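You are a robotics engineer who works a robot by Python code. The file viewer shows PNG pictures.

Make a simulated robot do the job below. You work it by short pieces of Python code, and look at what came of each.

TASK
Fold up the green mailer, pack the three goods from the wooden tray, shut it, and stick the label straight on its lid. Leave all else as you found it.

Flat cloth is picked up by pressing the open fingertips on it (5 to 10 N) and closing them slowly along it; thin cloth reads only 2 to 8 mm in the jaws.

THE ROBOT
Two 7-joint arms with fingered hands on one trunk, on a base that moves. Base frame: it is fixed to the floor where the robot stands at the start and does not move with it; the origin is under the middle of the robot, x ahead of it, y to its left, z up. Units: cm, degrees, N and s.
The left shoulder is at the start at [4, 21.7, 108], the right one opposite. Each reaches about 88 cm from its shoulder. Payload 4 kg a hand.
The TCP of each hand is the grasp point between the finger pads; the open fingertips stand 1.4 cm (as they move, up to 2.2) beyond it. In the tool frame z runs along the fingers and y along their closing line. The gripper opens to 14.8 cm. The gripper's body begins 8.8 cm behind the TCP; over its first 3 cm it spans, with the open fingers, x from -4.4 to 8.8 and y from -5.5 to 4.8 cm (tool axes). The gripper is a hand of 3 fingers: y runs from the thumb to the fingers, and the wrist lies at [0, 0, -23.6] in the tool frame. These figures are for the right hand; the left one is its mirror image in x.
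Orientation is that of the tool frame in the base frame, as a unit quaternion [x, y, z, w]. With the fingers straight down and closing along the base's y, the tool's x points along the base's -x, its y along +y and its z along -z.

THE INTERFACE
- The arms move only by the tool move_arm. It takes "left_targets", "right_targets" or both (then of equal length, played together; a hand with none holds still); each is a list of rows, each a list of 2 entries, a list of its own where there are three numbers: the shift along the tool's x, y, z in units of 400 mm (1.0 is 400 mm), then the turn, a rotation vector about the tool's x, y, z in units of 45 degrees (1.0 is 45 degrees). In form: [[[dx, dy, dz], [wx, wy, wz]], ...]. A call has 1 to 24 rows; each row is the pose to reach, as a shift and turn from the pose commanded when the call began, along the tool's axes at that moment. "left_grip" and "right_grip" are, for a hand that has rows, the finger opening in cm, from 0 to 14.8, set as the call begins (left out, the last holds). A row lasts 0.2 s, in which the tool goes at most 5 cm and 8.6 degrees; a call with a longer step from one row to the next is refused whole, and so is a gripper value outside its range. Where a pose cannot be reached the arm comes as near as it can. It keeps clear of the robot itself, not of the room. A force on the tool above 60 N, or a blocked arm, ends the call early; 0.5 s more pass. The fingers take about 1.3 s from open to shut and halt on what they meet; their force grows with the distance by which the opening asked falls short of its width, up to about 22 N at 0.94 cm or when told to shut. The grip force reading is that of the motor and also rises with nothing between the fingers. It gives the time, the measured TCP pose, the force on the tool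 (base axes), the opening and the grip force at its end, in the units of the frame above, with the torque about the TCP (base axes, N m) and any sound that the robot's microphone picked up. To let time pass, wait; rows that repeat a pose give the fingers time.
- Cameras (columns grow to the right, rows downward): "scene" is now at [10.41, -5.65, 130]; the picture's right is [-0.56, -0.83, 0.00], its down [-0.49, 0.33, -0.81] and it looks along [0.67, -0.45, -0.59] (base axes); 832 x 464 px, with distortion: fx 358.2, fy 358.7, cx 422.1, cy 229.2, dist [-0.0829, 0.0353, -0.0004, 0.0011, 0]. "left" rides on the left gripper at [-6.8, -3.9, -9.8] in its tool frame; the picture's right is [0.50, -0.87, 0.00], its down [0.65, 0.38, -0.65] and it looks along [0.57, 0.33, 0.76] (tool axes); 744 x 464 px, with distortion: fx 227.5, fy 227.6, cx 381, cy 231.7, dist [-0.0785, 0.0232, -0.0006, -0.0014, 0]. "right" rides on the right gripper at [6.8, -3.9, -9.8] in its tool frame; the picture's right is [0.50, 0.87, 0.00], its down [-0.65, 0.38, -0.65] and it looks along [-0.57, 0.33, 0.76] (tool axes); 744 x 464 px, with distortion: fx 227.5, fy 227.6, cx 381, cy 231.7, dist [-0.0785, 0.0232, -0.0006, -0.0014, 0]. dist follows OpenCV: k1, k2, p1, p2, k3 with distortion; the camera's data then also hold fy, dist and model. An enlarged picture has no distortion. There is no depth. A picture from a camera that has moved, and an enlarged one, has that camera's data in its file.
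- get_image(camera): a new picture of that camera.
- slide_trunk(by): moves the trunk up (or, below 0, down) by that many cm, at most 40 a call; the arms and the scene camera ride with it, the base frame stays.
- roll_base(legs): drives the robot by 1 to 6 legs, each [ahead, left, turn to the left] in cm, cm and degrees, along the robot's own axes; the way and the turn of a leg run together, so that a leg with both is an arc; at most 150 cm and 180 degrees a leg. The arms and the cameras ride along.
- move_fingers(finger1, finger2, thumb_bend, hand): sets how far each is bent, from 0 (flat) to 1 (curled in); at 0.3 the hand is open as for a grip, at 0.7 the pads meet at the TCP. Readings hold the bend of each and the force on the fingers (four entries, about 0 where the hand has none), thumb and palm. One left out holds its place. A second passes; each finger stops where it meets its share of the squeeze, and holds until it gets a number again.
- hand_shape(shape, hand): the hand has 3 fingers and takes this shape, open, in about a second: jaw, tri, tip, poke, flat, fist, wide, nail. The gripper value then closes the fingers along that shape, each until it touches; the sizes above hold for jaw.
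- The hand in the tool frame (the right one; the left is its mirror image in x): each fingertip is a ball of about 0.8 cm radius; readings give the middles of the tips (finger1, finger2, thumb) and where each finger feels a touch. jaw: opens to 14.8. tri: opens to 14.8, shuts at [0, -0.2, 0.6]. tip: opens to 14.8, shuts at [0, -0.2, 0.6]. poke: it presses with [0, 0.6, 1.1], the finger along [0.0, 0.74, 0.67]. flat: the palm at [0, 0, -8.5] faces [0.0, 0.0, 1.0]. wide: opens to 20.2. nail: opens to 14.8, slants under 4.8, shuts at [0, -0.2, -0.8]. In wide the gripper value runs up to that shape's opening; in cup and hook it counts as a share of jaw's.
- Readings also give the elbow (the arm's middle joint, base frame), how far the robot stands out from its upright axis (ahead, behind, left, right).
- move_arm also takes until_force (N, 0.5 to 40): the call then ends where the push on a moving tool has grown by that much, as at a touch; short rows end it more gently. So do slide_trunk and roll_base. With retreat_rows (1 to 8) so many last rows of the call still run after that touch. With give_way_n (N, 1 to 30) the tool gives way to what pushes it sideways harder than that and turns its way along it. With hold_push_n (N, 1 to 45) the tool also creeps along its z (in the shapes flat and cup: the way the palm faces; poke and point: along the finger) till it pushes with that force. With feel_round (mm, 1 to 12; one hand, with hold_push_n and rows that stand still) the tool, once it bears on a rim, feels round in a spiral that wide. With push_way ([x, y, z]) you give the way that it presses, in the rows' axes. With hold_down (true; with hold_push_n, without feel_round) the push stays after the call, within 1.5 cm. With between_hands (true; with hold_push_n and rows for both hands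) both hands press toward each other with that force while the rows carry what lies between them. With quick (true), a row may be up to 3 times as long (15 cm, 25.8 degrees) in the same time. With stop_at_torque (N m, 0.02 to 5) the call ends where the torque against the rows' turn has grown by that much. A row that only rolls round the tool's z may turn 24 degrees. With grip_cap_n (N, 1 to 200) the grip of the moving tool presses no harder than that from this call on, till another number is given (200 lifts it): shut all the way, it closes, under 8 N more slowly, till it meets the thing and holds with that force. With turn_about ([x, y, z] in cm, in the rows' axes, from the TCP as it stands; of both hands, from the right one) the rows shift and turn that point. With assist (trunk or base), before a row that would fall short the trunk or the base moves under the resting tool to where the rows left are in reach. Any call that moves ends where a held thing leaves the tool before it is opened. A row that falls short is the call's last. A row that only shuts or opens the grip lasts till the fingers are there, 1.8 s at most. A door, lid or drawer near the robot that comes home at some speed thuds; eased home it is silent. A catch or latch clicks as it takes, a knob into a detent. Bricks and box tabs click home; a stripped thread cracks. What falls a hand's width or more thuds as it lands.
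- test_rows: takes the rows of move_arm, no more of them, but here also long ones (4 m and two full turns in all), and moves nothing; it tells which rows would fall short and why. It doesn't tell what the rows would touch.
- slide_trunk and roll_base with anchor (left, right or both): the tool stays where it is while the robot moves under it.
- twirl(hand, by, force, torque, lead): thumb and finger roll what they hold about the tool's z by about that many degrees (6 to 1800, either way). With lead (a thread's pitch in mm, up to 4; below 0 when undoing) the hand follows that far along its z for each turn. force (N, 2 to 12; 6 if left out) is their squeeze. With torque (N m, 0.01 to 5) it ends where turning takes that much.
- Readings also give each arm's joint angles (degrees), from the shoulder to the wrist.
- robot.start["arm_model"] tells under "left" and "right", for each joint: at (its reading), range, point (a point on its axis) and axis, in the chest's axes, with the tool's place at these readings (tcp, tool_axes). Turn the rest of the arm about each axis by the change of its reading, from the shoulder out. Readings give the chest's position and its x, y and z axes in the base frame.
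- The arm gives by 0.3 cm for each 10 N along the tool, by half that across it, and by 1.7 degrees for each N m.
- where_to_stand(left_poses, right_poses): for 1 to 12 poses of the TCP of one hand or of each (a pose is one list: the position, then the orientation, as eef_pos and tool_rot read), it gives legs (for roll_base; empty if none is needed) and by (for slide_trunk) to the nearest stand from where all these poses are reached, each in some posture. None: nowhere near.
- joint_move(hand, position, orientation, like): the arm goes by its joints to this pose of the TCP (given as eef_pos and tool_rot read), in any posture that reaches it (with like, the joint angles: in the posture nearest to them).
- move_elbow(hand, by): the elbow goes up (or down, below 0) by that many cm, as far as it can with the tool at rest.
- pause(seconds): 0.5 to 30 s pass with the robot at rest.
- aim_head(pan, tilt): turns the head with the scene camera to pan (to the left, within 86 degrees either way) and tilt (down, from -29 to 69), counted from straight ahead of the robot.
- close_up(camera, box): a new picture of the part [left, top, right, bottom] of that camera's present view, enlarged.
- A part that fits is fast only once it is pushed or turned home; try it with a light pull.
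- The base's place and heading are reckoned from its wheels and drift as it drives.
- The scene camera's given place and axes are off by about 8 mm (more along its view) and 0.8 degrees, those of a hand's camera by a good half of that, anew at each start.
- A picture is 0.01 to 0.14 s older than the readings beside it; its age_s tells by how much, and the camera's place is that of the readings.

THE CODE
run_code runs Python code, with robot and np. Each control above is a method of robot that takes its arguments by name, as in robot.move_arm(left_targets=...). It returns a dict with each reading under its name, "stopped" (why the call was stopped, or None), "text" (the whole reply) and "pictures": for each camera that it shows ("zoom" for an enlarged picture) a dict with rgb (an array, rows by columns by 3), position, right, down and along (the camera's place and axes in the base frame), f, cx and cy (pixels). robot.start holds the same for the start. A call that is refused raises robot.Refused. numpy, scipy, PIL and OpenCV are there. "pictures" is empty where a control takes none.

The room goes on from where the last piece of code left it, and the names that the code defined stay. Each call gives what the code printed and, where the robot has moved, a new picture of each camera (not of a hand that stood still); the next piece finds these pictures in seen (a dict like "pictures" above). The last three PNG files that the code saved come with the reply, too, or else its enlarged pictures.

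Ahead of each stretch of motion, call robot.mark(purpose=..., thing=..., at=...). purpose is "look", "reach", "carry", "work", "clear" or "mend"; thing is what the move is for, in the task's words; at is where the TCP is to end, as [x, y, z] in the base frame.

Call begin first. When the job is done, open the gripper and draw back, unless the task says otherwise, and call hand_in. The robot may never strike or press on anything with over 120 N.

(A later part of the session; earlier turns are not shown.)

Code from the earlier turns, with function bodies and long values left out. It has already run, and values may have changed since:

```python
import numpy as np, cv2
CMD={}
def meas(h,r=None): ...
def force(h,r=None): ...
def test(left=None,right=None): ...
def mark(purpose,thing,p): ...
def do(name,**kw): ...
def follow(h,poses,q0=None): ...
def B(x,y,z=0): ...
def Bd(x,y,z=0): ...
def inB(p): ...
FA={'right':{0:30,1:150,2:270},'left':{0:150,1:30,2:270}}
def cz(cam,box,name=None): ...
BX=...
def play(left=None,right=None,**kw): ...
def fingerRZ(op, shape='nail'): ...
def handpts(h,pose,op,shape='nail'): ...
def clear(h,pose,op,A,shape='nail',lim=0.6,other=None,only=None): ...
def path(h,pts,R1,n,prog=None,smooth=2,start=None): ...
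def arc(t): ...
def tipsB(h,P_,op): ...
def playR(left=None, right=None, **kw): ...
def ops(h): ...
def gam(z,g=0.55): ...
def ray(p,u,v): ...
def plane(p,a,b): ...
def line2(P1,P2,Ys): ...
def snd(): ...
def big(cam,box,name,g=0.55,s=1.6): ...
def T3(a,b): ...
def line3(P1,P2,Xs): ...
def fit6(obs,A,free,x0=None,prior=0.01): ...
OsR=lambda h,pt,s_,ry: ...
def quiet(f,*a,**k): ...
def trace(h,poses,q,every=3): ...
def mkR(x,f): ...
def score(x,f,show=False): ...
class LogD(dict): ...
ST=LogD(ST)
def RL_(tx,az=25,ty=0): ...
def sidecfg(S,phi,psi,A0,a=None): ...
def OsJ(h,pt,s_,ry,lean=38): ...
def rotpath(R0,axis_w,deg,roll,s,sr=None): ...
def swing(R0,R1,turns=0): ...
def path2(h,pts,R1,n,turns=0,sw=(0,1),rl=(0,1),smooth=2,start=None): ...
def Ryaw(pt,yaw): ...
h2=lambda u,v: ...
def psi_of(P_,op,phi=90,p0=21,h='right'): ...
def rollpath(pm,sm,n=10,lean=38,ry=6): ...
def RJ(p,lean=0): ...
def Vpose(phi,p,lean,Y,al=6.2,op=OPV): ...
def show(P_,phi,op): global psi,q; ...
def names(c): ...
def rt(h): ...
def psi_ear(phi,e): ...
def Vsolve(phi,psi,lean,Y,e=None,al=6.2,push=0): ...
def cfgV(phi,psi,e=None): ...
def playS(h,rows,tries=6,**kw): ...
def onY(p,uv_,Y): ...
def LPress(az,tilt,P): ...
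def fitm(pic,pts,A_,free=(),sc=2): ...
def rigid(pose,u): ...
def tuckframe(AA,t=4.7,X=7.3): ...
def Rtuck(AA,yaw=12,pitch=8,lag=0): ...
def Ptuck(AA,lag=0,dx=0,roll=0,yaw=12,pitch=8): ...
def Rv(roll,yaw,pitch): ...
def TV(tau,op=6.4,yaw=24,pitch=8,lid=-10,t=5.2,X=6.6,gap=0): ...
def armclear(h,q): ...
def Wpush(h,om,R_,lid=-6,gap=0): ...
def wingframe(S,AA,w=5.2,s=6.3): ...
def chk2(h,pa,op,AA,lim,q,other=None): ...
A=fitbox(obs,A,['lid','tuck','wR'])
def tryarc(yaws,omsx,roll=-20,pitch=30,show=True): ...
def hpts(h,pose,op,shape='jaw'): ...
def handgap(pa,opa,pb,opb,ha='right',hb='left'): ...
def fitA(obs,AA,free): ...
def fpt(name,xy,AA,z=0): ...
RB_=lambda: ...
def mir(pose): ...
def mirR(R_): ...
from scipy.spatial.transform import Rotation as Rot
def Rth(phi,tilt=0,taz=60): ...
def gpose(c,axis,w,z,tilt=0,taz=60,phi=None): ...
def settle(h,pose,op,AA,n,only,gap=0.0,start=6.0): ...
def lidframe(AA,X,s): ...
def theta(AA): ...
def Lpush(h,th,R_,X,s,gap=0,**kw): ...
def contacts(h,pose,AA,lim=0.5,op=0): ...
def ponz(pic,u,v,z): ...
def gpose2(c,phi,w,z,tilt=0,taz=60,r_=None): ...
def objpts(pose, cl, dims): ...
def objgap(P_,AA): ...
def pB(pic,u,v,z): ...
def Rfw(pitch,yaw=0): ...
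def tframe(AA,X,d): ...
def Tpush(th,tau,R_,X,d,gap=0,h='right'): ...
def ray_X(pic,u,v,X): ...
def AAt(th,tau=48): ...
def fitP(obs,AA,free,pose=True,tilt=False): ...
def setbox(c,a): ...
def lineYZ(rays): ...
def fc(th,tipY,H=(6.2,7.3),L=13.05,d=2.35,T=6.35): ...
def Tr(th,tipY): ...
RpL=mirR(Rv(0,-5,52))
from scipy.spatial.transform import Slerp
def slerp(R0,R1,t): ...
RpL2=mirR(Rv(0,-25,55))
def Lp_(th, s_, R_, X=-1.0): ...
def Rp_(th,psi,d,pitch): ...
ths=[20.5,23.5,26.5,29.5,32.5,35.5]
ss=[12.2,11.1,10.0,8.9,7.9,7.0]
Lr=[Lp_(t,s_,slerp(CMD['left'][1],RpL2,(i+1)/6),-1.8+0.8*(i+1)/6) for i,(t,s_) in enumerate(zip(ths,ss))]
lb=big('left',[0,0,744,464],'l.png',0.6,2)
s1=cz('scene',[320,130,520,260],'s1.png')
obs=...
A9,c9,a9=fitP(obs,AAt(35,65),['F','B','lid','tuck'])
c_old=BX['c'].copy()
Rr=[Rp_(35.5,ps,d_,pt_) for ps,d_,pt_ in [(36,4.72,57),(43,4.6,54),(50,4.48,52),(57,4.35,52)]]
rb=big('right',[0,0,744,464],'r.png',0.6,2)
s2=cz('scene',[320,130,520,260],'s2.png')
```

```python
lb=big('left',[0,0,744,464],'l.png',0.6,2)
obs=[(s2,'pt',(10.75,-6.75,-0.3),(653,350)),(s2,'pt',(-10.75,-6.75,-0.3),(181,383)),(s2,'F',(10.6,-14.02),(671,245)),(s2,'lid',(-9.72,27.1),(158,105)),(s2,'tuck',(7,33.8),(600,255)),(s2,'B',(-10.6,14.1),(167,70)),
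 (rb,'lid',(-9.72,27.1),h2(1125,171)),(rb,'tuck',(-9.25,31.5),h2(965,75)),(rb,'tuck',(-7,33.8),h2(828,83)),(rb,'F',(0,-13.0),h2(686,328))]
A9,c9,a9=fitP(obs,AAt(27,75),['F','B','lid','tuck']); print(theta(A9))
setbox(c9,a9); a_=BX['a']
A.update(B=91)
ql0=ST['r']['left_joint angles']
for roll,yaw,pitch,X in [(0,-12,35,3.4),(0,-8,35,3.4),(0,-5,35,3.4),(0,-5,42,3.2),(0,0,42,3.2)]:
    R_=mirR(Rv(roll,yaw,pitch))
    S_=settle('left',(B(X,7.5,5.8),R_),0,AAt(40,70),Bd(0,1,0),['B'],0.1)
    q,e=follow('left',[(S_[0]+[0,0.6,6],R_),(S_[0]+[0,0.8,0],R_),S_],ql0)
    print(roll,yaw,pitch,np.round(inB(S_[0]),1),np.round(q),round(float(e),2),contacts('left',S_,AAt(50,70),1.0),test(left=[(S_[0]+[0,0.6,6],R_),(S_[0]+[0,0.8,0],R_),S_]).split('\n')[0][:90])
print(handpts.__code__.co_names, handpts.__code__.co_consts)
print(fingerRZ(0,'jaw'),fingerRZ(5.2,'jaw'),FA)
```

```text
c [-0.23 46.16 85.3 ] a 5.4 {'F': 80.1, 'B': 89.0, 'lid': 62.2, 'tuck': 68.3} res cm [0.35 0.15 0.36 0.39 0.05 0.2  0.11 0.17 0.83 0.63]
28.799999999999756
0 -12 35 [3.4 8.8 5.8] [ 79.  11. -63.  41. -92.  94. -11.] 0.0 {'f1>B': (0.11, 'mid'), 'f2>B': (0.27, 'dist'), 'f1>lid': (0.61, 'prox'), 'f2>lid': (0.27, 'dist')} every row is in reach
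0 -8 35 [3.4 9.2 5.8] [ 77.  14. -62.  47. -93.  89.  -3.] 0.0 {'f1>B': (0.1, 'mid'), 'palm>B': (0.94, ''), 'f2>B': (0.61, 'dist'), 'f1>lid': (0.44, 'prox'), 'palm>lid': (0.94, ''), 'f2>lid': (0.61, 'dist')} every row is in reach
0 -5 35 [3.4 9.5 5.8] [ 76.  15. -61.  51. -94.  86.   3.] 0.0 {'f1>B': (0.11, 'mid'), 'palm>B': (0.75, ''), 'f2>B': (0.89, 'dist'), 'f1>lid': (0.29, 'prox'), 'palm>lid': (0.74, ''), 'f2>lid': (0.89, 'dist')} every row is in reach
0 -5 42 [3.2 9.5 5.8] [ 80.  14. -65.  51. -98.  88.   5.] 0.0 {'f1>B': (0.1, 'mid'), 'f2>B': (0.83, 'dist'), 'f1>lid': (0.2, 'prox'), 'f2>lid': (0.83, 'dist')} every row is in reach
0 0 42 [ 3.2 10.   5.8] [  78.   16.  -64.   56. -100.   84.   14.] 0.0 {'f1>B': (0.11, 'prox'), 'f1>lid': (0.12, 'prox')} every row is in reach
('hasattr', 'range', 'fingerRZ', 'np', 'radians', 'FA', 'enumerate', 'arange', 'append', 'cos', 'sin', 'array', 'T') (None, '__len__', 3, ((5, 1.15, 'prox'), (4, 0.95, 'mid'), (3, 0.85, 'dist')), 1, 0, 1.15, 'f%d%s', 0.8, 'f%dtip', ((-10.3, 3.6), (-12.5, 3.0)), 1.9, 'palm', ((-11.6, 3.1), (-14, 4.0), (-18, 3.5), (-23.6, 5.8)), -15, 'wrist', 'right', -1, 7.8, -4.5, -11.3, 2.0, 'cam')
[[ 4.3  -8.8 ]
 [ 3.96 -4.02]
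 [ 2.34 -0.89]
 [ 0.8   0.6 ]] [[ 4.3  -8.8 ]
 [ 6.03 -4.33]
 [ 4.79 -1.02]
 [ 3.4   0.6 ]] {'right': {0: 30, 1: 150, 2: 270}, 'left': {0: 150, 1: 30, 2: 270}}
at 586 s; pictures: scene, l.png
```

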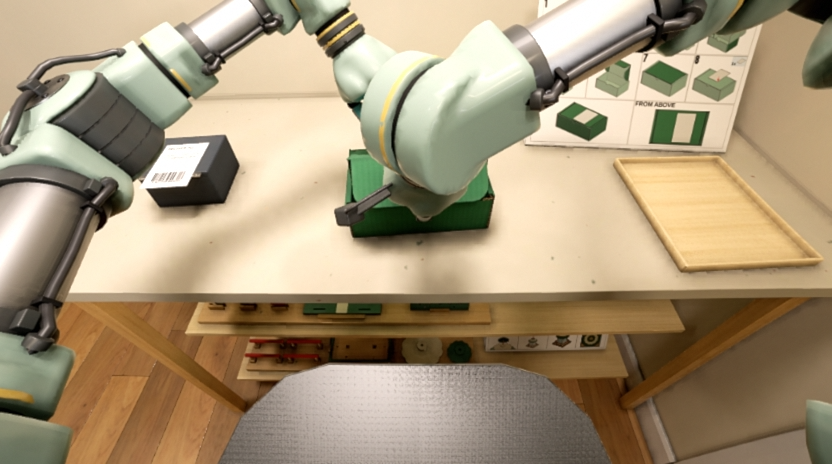

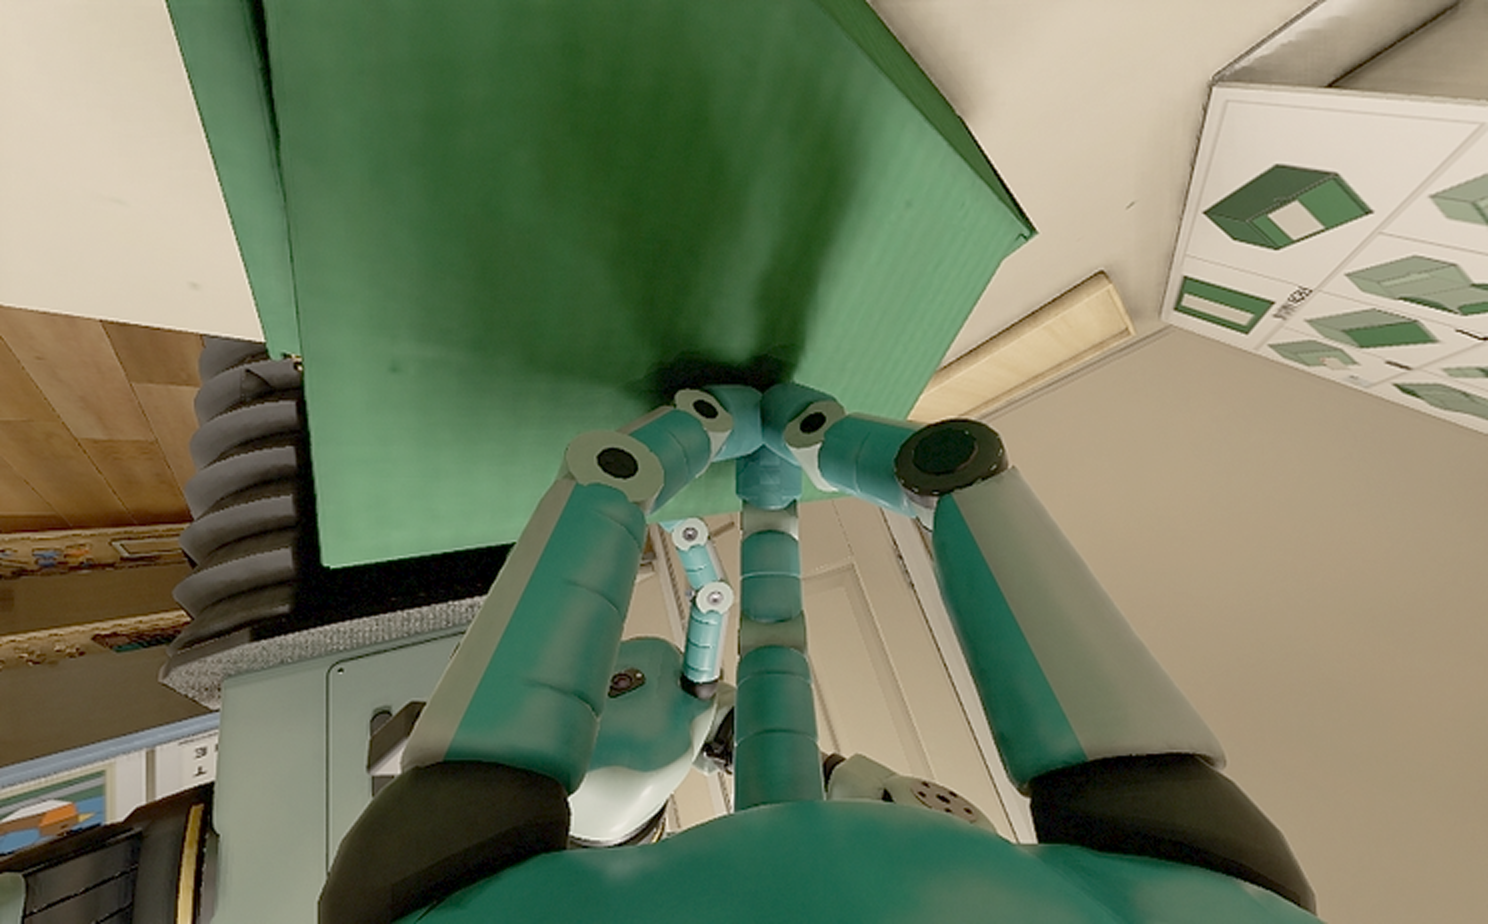

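```python
def Rk(pitch): return Rfw(pitch)@Rot.from_rotvec([0,0,np.radians(-60)]).as_matrix()
f2dir=np.array([np.cos(np.radians(150)),np.sin(np.radians(150)),0])
print('f2 dir',np.round(RB_().T@Rk(52)@f2dir,2),'cam',np.round(RB_().T@Rk(52)@np.array([6.8,-3.9,-9.8]),1))
pairc=-0.3*f2dir+np.array([0,0,0.6])
RsL=mirR(Rv(0,-10,35))
Stop=settle('left',(B(3.4,7.5,5.8),RsL),0,AAt(58,53),Bd(0,1,0),['B'],0.35)
Lup_=[Lp_(t,8.6,RpL2,-0.8) for t in (33,39,46,53,60,66)]
Lr=Lup_+path('left',[B(0.5,9,14.5),B(2.8,10.8,10),B(3.4,10.2,6.5),Stop[0]],RsL,10,start=Lup_[-1])
p,e,n=tframe(AAt(58,53),0,3.0)
Tpre=(p+n*2.6-Rk(76)@pairc,Rk(76))
first=[(CMD['right'][0]+Bd(0,y,z),CMD['right'][1]) for y,z in ((-1.3,0.8),(-3.2,1.6))]
Rr=first+path('right',[B(0,-14,16),B(0,-12,21.5),B(0,-7.5,23.2),Tpre[0]],Rk(76),14,start=first[-1])
tht=[33,39,46,53,58]+[58]*11
ql=ST['r']['left_joint angles'];qr=ST['r']['right_joint angles']
for t,a,b in zip(tht,Lr,Rr):
    ql,e1=follow('left',[a],ql); qr,e2=follow('right',[b],qr)
    print(t,np.round(inB(a[0]),1),np.round(inB(b[0]),1),round(float(e1),1),round(float(e2),1),{k:v[0] for k,v in contacts('left',a,AAt(t,54),0.7).items()},{k:v[0] for k,v in contacts('right',b,AAt(t,54),1.7).items()},handgap(b,0,a,0)[0])
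print(np.round(qr),test(left=Lr,right=Rr).split('\n')[0])
```

```text
f2 dir [0.   0.79 0.62] cam [ -0.  -12.2   2.9]
33 [-0.5  0.2 13.5] [ -0.1 -10.7  12.7] 0.0 0.0 {'f1>lid': -0.09, 'f2>lid': 0.29, 'f3>lid': 0.68} {'f1>tuck': -0.69, 'f2>tuck': -0.67, 'f3>tuck': -0.49} 7.4
39 [-0.5  0.8 14.1] [ -0.1 -12.6  13.5] 0.0 0.0 {'f1>lid': -0.09, 'f2>lid': 0.2} {'f1>tuck': 0.99, 'f2>tuck': 1.06} 9.7
46 [-0.5  1.5 14.8] [ -0.  -13.1  14.3] 0.0 0.0 {'f1>lid': -0.09, 'f2>lid': 0.09} {} 10.9
53 [-0.5  2.4 15.4] [ -0.  -13.4  15.4] 0.0 0.0 {'f1>lid': -0.09, 'f2>lid': -0.02} {} 11.9
58 [-0.5  3.3 16. ] [ -0.  -13.5  16.6] 0.0 0.0 {'f1>lid': 0.26, 'f2>lid': 0.24} {} 12.7
58 [-0.5  4.3 16.4] [ -0.  -13.2  18. ] 0.0 0.0 {} {} 13.0
58 [-0.3  5.4 15.9] [ -0.  -12.8  19.3] 0.0 0.0 {} {} 13.2
58 [ 0.   6.7 15.4] [ -0.  -12.1  20.5] 0.0 0.0 {} {} 13.8
58 [ 0.4  8.  14.6] [ -0.  -11.2  21.5] 0.0 0.0 {} {} 14.3
58 [ 1.   9.1 13.6] [  0.  -10.1  22.2] 0.0 0.0 {} {} 14.5
58 [ 1.6  9.8 12.2] [ 0.  -8.7 22.6] 0.1 0.0 {} {} 14.4
58 [ 2.3 10.3 10.8] [ 0.  -7.4 22.8] 0.1 0.0 {} {} 13.9
58 [ 2.8 10.5  9.2] [ 0.  -6.  22.6] 0.1 0.0 {} {} 13.1
58 [ 3.2 10.3  7.7] [ 0.  -4.8 22.3] 0.5 0.0 {} {} 12.2
58 [3.3 9.8 6.6] [ 0.  -3.8 21.9] 1.0 0.0 {} {} 11.3
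58 [3.4 9.3 5.8] [ 0.  -2.9 21.7] 1.5 0.0 {'f1>B': 0.36, 'f2>B': 0.66, 'f2>lid': 0.66} {'f1>tuck': 1.54, 'f3>tuck': 1.54} 10.5
[ 115.   12.  -87.   85.  140. -117.   48.] every row is in reach
at 586 s; pictures: scene
```

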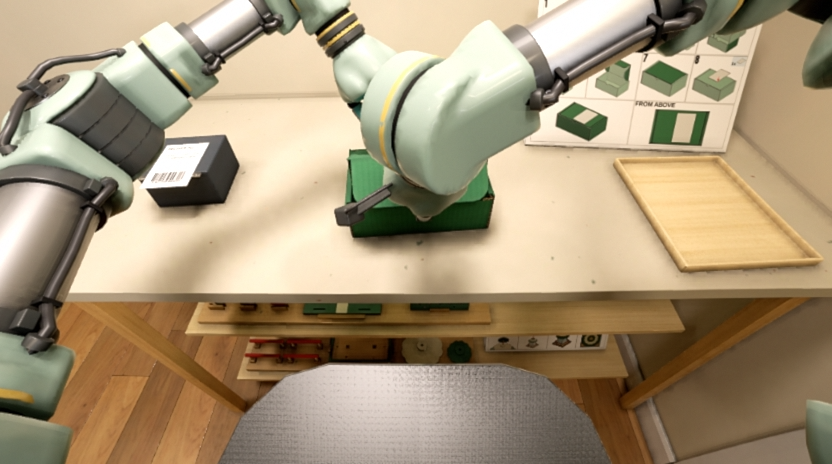

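```python
RsL=mirR(Rv(0,-8,35)); Rmid=mirR(Rv(0,-9,48))
Stop=settle('left',(B(3.4,7.5,5.8),RsL),0,AAt(58,53),Bd(0,1,0),['B'],0.3)
tt=(33,39,46,53,60,66)
Lup_=[Lp_(t,8.6,slerp(RpL2,Rmid,(i+1)/6),-0.8) for i,t in enumerate(tt)]
Lr=[CMD['left']]*2+Lup_+path('left',[B(0.8,9,14.3),B(2.8,10.8,10),B(3.4,10.3,6.5),Stop[0]],RsL,9,start=Lup_[-1])
Rr=first+path('right',[B(0,-14.5,15.5),B(0,-12,21.7),B(0,-7.5,23.4),Tpre[0]],Rk(76),15,start=first[-1])
tht=[29,29,33,39,46,53,58]+[58]*10
ql=ST['r']['left_joint angles']
for t,a,b in zip(tht,Lr,Rr):
    ql,e1=follow('left',[a],ql)
    print(t,round(float(e1),1),round(float(ql[3])),{k:v for k,v in contacts('left',a,AAt(t,54),0.4).items()},{k:v[0] for k,v in contacts('right',b,AAt(t,54),1.5).items()})
print(test(left=Lr,right=Rr).split('\n')[0])
mark('mend','lid and tuck flap of the green mailer',Tpre[0])
play(left=Lr,right=Rr)
print(ST['r']['stopped'],np.round(inB(meas('left')[0]),2),np.round(inB(Stop[0]),2),np.round(inB(meas('right')[0]),2),force('left'),force('right'))
rb=big('right',[0,0,744,464],'r.png',0.6,2)
lb=big('left',[0,0,744,464],'l.png',0.6,2)
s1=cz('scene',[310,80,530,260],'s1.png')
```

```text
29 0.0 66 {'f1>lid': (-0.08, 'tip'), 'f2>lid': (0.36, 'tip')} {'f1>tuck': 0.23, 'f2>tuck': 0.26, 'f3>tuck': -0.03}
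29 0.0 66 {'f1>lid': (-0.08, 'tip'), 'f2>lid': (0.36, 'tip')} {}
33 0.0 69 {'f1>lid': (-0.09, 'tip'), 'f2>lid': (0.35, 'tip')} {}
39 0.0 69 {'f1>lid': (-0.09, 'tip'), 'f2>lid': (0.31, 'tip')} {}
46 0.0 68 {'f1>lid': (-0.09, 'dist'), 'f2>lid': (0.27, 'tip')} {}
53 0.0 68 {'f1>lid': (-0.09, 'dist'), 'f2>lid': (0.28, 'tip')} {}
58 0.0 66 {'f1>lid': (0.21, 'dist')} {}
58 0.0 65 {} {}
58 0.0 61 {} {}
58 0.0 56 {} {}
58 0.0 51 {} {}
58 0.0 46 {} {}
58 0.0 42 {} {}
58 0.0 40 {} {}
58 0.0 41 {} {}
58 0.0 43 {} {}
58 0.0 46 {'f1>B': (0.3, 'mid')} {}
every row is in reach
   >> 589.9 ['stops so far: 1']
None [3.42 9.43 5.99] [3.4  9.43 5.8 ] [ 0.13 -2.91 21.5 ] [ 0.08 -0.21  0.3 ] [-0.13 -0.29  0.5 ]
at 590 s; pictures: scene, right, left, r.png, l.png, s1.png
```

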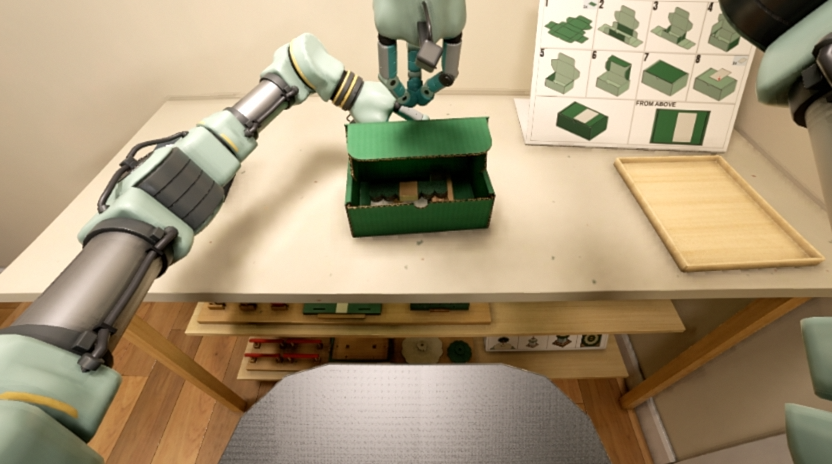

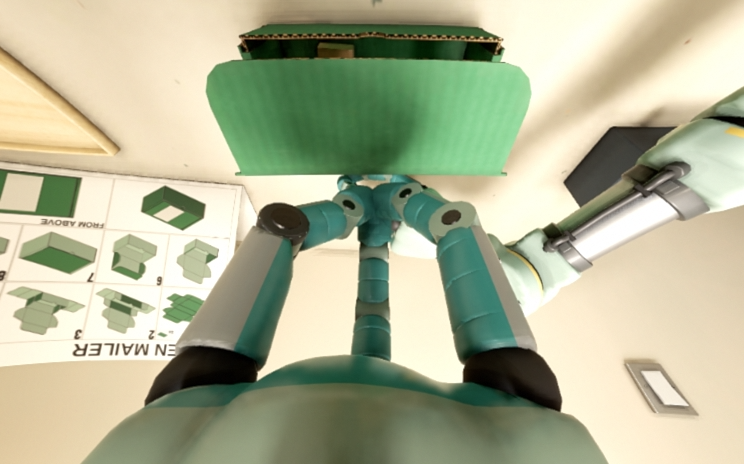

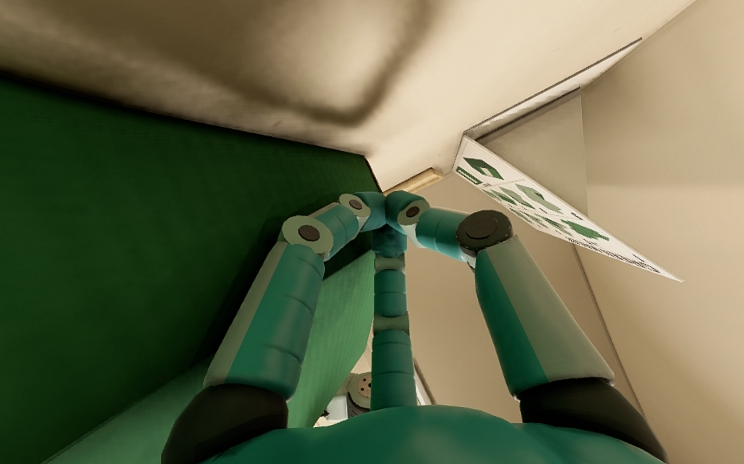

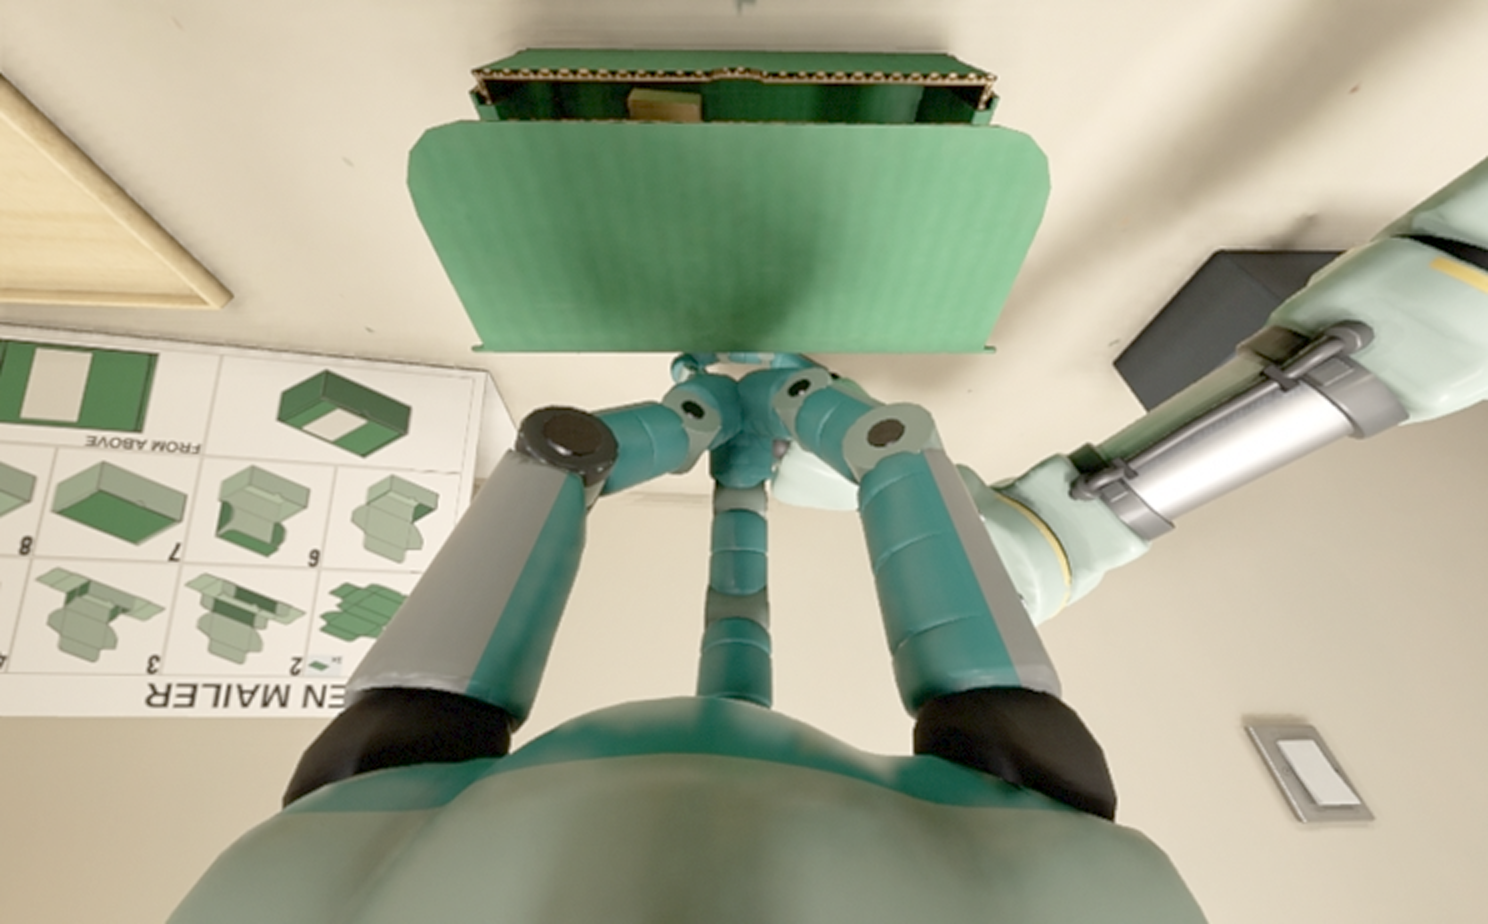

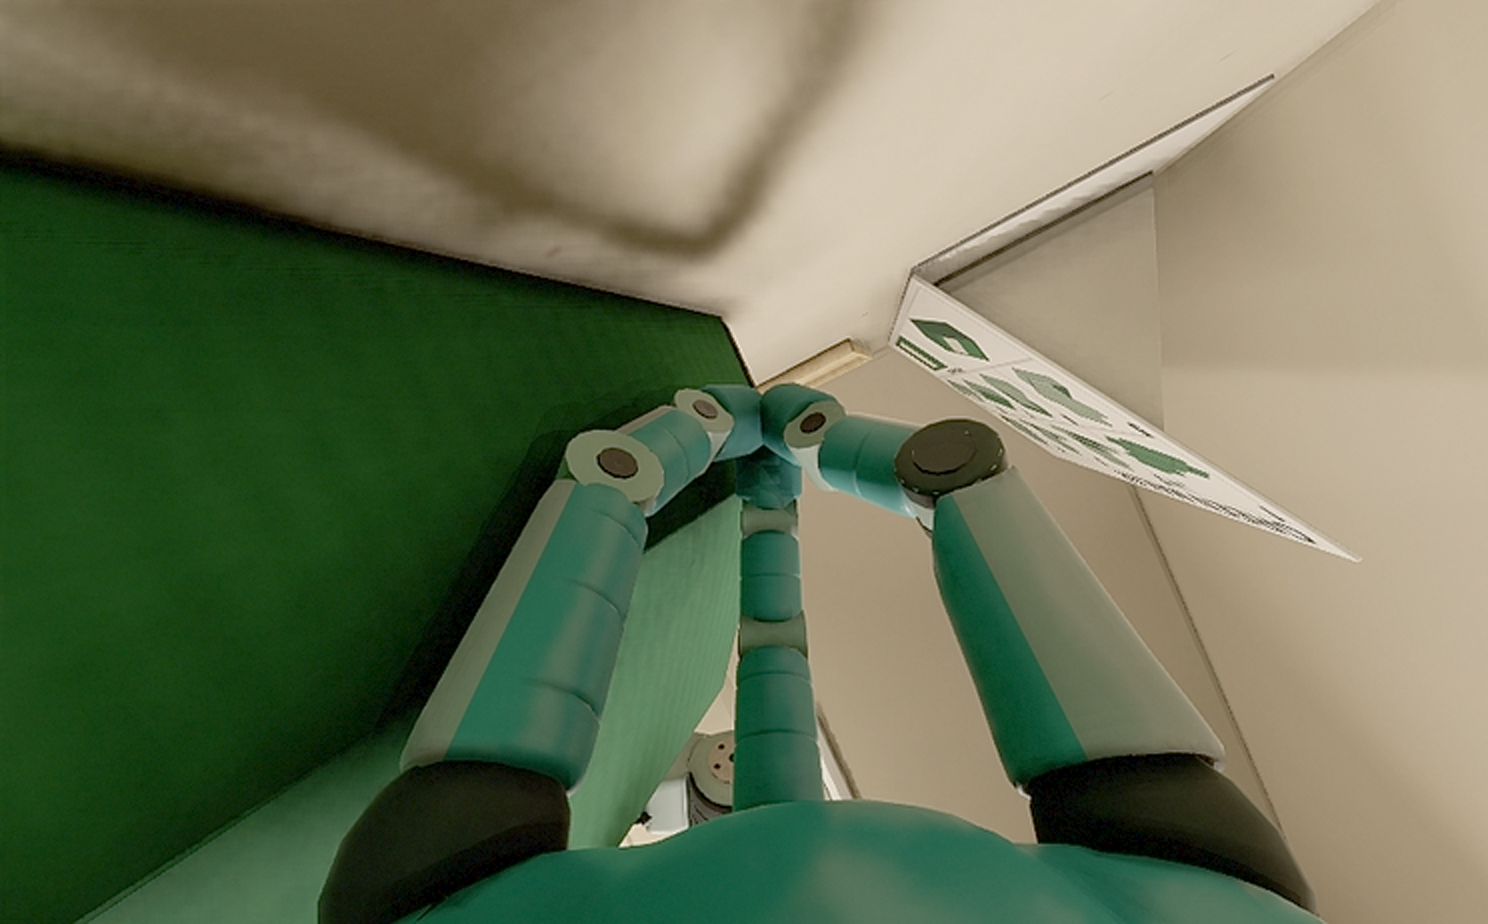

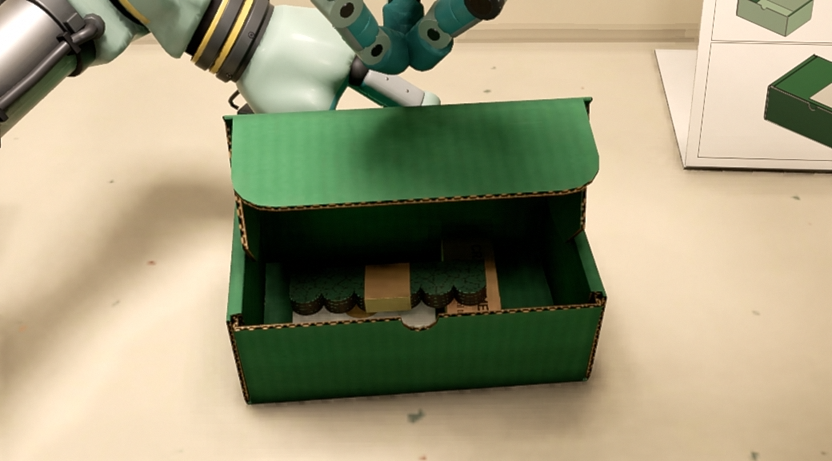

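```python
obs=[(s1,'pt',(10.75,-6.75,-0.3),(588,380)),(s1,'pt',(-10.75,-6.75,-0.3),(247,404)),(s1,'F',(10.6,-14.02),(600,303)),(s1,'F',(-10.6,-14.02),(235,328)),(s1,'lid',(-9.72,27.1),(224,119)),(s1,'lid',(9.72,27.1),(591,99)),(s1,'tuck',(7,33.8),(558,192)),(s1,'tuck',(-7,33.8),(272,208)),(s1,'wL',(-16.15,24.2),(250,258)),(s1,'wR',(16.15,24.2),(580,234)),
 (rb,'lid',(-9.72,27.1),h2(996,350)),(rb,'lid',(9.72,27.1),h2(473,349)),(rb,'tuck',(-7,33.8),h2(992,125)),(rb,'tuck',(7,33.8),h2(467,121)),(rb,'F',(0,-13.0),h2(735,71)),(rb,'F',(10.6,-14.02),h2(475,73)),(rb,'F',(-10.6,-14.02),h2(995,77)),(rb,'pt',(10.75,-6.75,-0.3),h2(525,49)),(rb,'pt',(-10.75,-6.75,-0.3),h2(949,54)),
 (lb,'pt',(10.75,6.75,-0.3),h2(722,316))]
A9,c9,a9=fitP(obs,AAt(50,55),['F','B','lid','tuck']); print(theta(A9))
setbox(c9,a9); a_=BX['a']
print('crease',np.round(inB(fpt('lid',(0,27.1),A9)),2),'tip',np.round(inB(fpt('tuck',(0,33.8),A9)),2),'F top',np.round(inB(fpt('F',(3,-14.02),A9)),2),contacts('left',meas('left'),A9,1.2))
mark('reach','tuck flap of the green mailer',B(0,-5,17))
r=do('move_fingers',finger2=0.5,hand='right')
r=ST['r']; print(r['right_bend'],r['right_fingertips'],r['right_finger forces'],rt('right'))
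```

```text
c [ 0.04 46.06 85.3 ] a 5.1 {'F': 83.4, 'B': 92.0, 'lid': 37.9, 'tuck': 57.1} res cm [0.28 0.36 0.33 0.19 0.24 0.27 0.37 0.41 0.44 0.27 0.21 0.2  0.38 0.05 0.37 0.15 0.34 0.41 0.13 0.11]
50.100000000000065
crease [-0.   -2.   17.14] tip [ 0.   -8.53 16.27] F top [ 3.   -7.4   7.15] {'f1>B': (0.45, 'mid'), 'f2>B': (1.15, 'dist'), 'f1>lid': (0.75, 'prox'), 'f2>lid': (1.15, 'dist')}
   >> 591.2 ['stops so far: 1']
[0.71, 0.56, 0.7] [[0.17, 1.0, 0.47], [-3.02, 1.72, 0.66], [-0.08, -0.06, 0.46]] [0.0, 0.0, 0.0, 0.0, 0.0, 0.0] [[-1.07, -2.35, 21.14], [-0.12, 0.73, 21.7], [-0.02, -2.65, 21.07]]
at 591 s; pictures: scene
```

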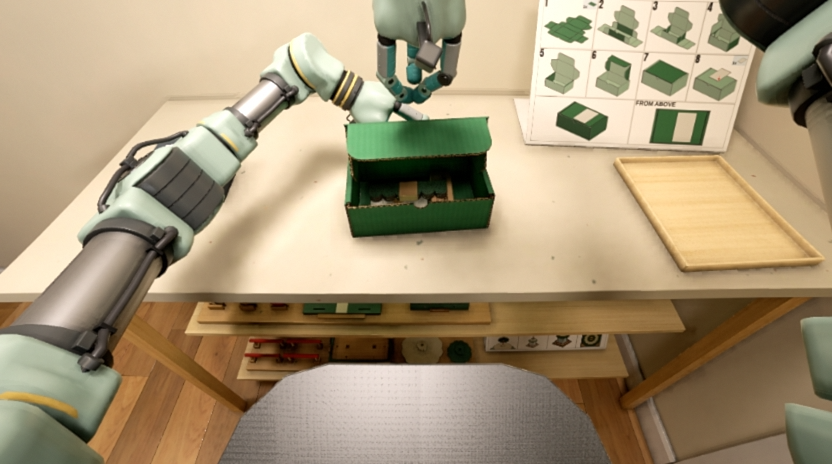

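```python
H2=np.array([6.35,7.22]); LL=13.05
def pairYZ(th,psi,d,sh=0.0,off=0.75):
    t,ps=np.radians(th),np.radians(psi)
    c=H2+[sh,0]+LL*np.array([-np.cos(t),np.sin(t)])
    return c+d*np.array([-np.cos(ps),-np.sin(ps)])+off*np.array([-np.sin(ps),np.cos(ps)])
def pairtool():
    f=np.array(ST['r']['right_fingertips']); return (f[0]+f[2])/2
pc=pairtool(); print(pc)
def Pp_(yz,pitch,X=0.0):
    R_=Rk(pitch); return (B(X,yz[0],yz[1])-R_@pc,R_)
pre=Pp_(pairYZ(50,7,2.7,0,1.6),72)
play(left=path('left',[CMD['left'][0]+Bd(0,-0.3,0)],CMD['left'][1],3),right=path('right',[pre[0]],pre[1],3))
r=ST['r']; print(r['right_bend'],r['right_fingertips'],rt('right'))
pc=pairtool()
sq=[(50,57,72,0),(46,62,68,0),(42,70,62,0.05),(38.5,79,56,0.15),(36.5,88,50,0.2)]
rows=[Pp_(pairYZ(th,tau-th,2.7,sh),pt_) for th,tau,pt_,sh in sq]
mark('work','shut the lid and tuck of the green mailer',B(0,-7,9))
playS('right',rows,until_force=7)
r=ST['r']; print(r['stopped'],r['right_bend'],rt('right'),np.round(pairYZ(36.5,51.5,2.7,0.2),2),force('left'),force('right'))
rb=big('right',[0,0,744,464],'r.png',0.6,2)
s1=cz('scene',[310,80,530,260],'s1.png')
```

```text
[0.05 0.47 0.46]
   >> 592.4 ['stops so far: 1']
[0.71, 0.5, 0.7] [[0.17, 1.0, 0.47], [-3.87, 2.25, 0.55], [0.01, 0.02, 0.3]] [[-0.28, -4.64, 18.34], [0.66, -0.68, 19.52], [0.64, -5.02, 18.39]]
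   >> 595.3 ['stops so far: 1']
None [0.71, 0.5, 0.7] [[-0.5, -6.2, 13.54], [0.39, -2.96, 16.06], [0.34, -6.58, 13.39]] [-6.21 13.34] [-0.62  2.68 -0.6 ] [ 1.09 -3.94  2.3 ]
at 595 s; pictures: scene, right, left, r.png, s1.png
```

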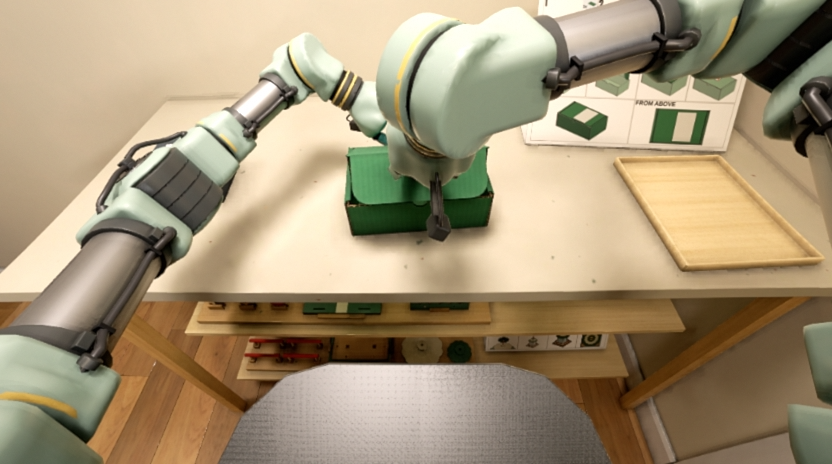

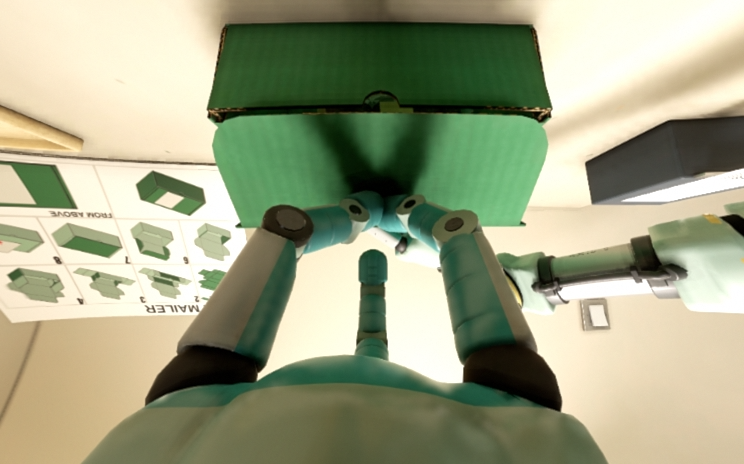

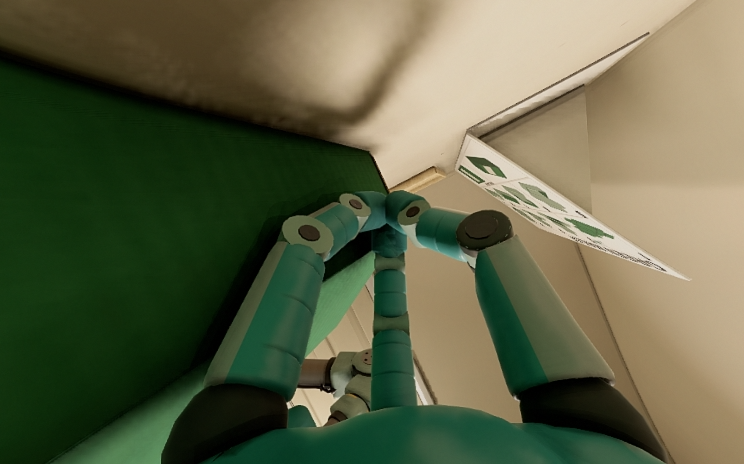

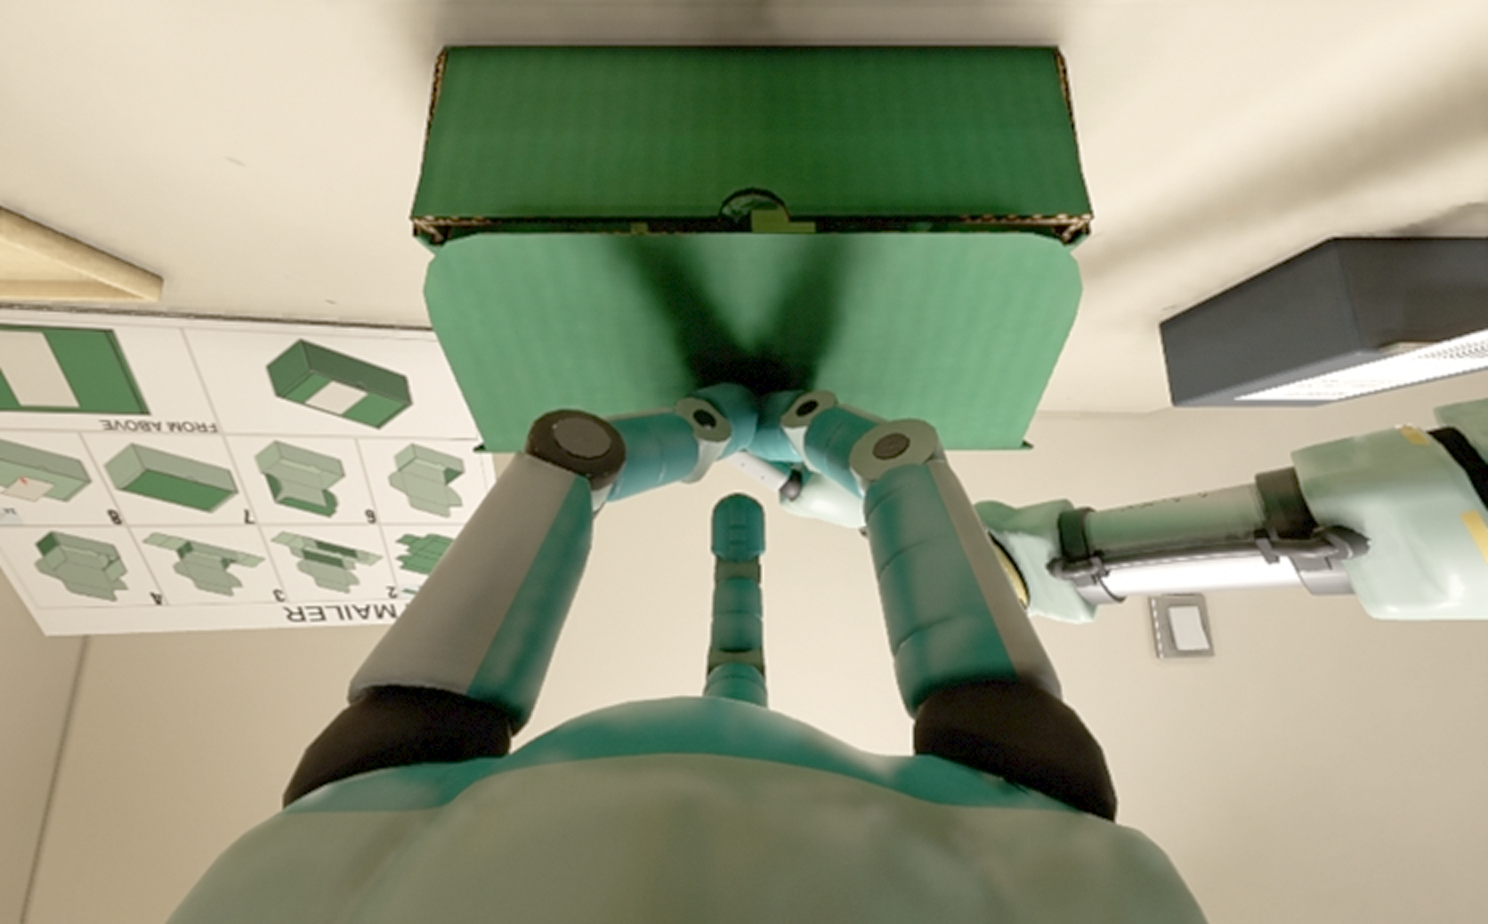

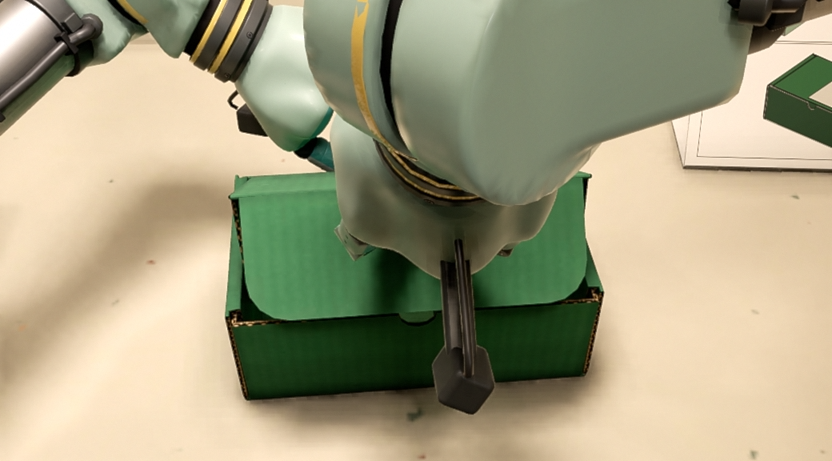

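```python
import inspect
print(BX, a_, H2, LL)
print(rt('right'), rt('left'))
```

```text
{'c': array([ 0.04, 46.06, 85.3 ]), 'a': np.float64(5.105524463368996)} 5.105524463368996 [6.35 7.22] 13.05
[[-0.5, -6.2, 13.54], [0.39, -2.96, 16.06], [0.34, -6.58, 13.39]] [[3.29, 8.49, 5.25], [3.84, 8.63, 6.27], [3.54, 9.52, 5.76]]
at 595 s; pictures: none, as the robot has not moved
```

```python
rb=big('right',[0,0,744,464],'rb.png',0.7,2)
s1=cz('scene',[330,150,560,290],'s1.png')
lb=big('left',[0,0,744,464],'lb.png',0.7,2)
print(type(rb), rb.keys() if isinstance(rb,dict) else None)
import dis
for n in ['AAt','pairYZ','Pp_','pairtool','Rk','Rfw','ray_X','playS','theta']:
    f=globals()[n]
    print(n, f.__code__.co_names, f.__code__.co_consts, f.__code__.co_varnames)
```

```text
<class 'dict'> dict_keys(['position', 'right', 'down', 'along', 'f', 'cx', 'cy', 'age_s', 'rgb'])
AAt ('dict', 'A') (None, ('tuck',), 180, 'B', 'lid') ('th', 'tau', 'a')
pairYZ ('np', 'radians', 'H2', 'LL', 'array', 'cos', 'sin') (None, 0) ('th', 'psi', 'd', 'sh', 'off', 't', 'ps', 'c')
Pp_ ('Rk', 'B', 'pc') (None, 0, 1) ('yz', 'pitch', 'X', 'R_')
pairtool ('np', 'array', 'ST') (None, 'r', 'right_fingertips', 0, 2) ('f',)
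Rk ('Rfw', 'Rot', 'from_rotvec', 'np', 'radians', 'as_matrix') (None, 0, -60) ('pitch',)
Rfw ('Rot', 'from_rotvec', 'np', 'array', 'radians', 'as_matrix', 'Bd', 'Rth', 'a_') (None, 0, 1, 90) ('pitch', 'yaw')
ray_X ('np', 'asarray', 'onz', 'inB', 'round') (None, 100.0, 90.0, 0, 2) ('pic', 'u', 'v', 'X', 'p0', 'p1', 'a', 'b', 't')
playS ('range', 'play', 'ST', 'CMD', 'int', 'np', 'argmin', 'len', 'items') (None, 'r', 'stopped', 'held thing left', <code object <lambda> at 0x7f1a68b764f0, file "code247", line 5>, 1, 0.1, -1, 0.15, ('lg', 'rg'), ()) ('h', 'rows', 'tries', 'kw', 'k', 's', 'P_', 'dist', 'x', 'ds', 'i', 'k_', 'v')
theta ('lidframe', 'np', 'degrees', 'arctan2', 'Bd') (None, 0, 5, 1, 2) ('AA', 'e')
at 595 s; pictures: rb.png, s1.png, lb.png
```

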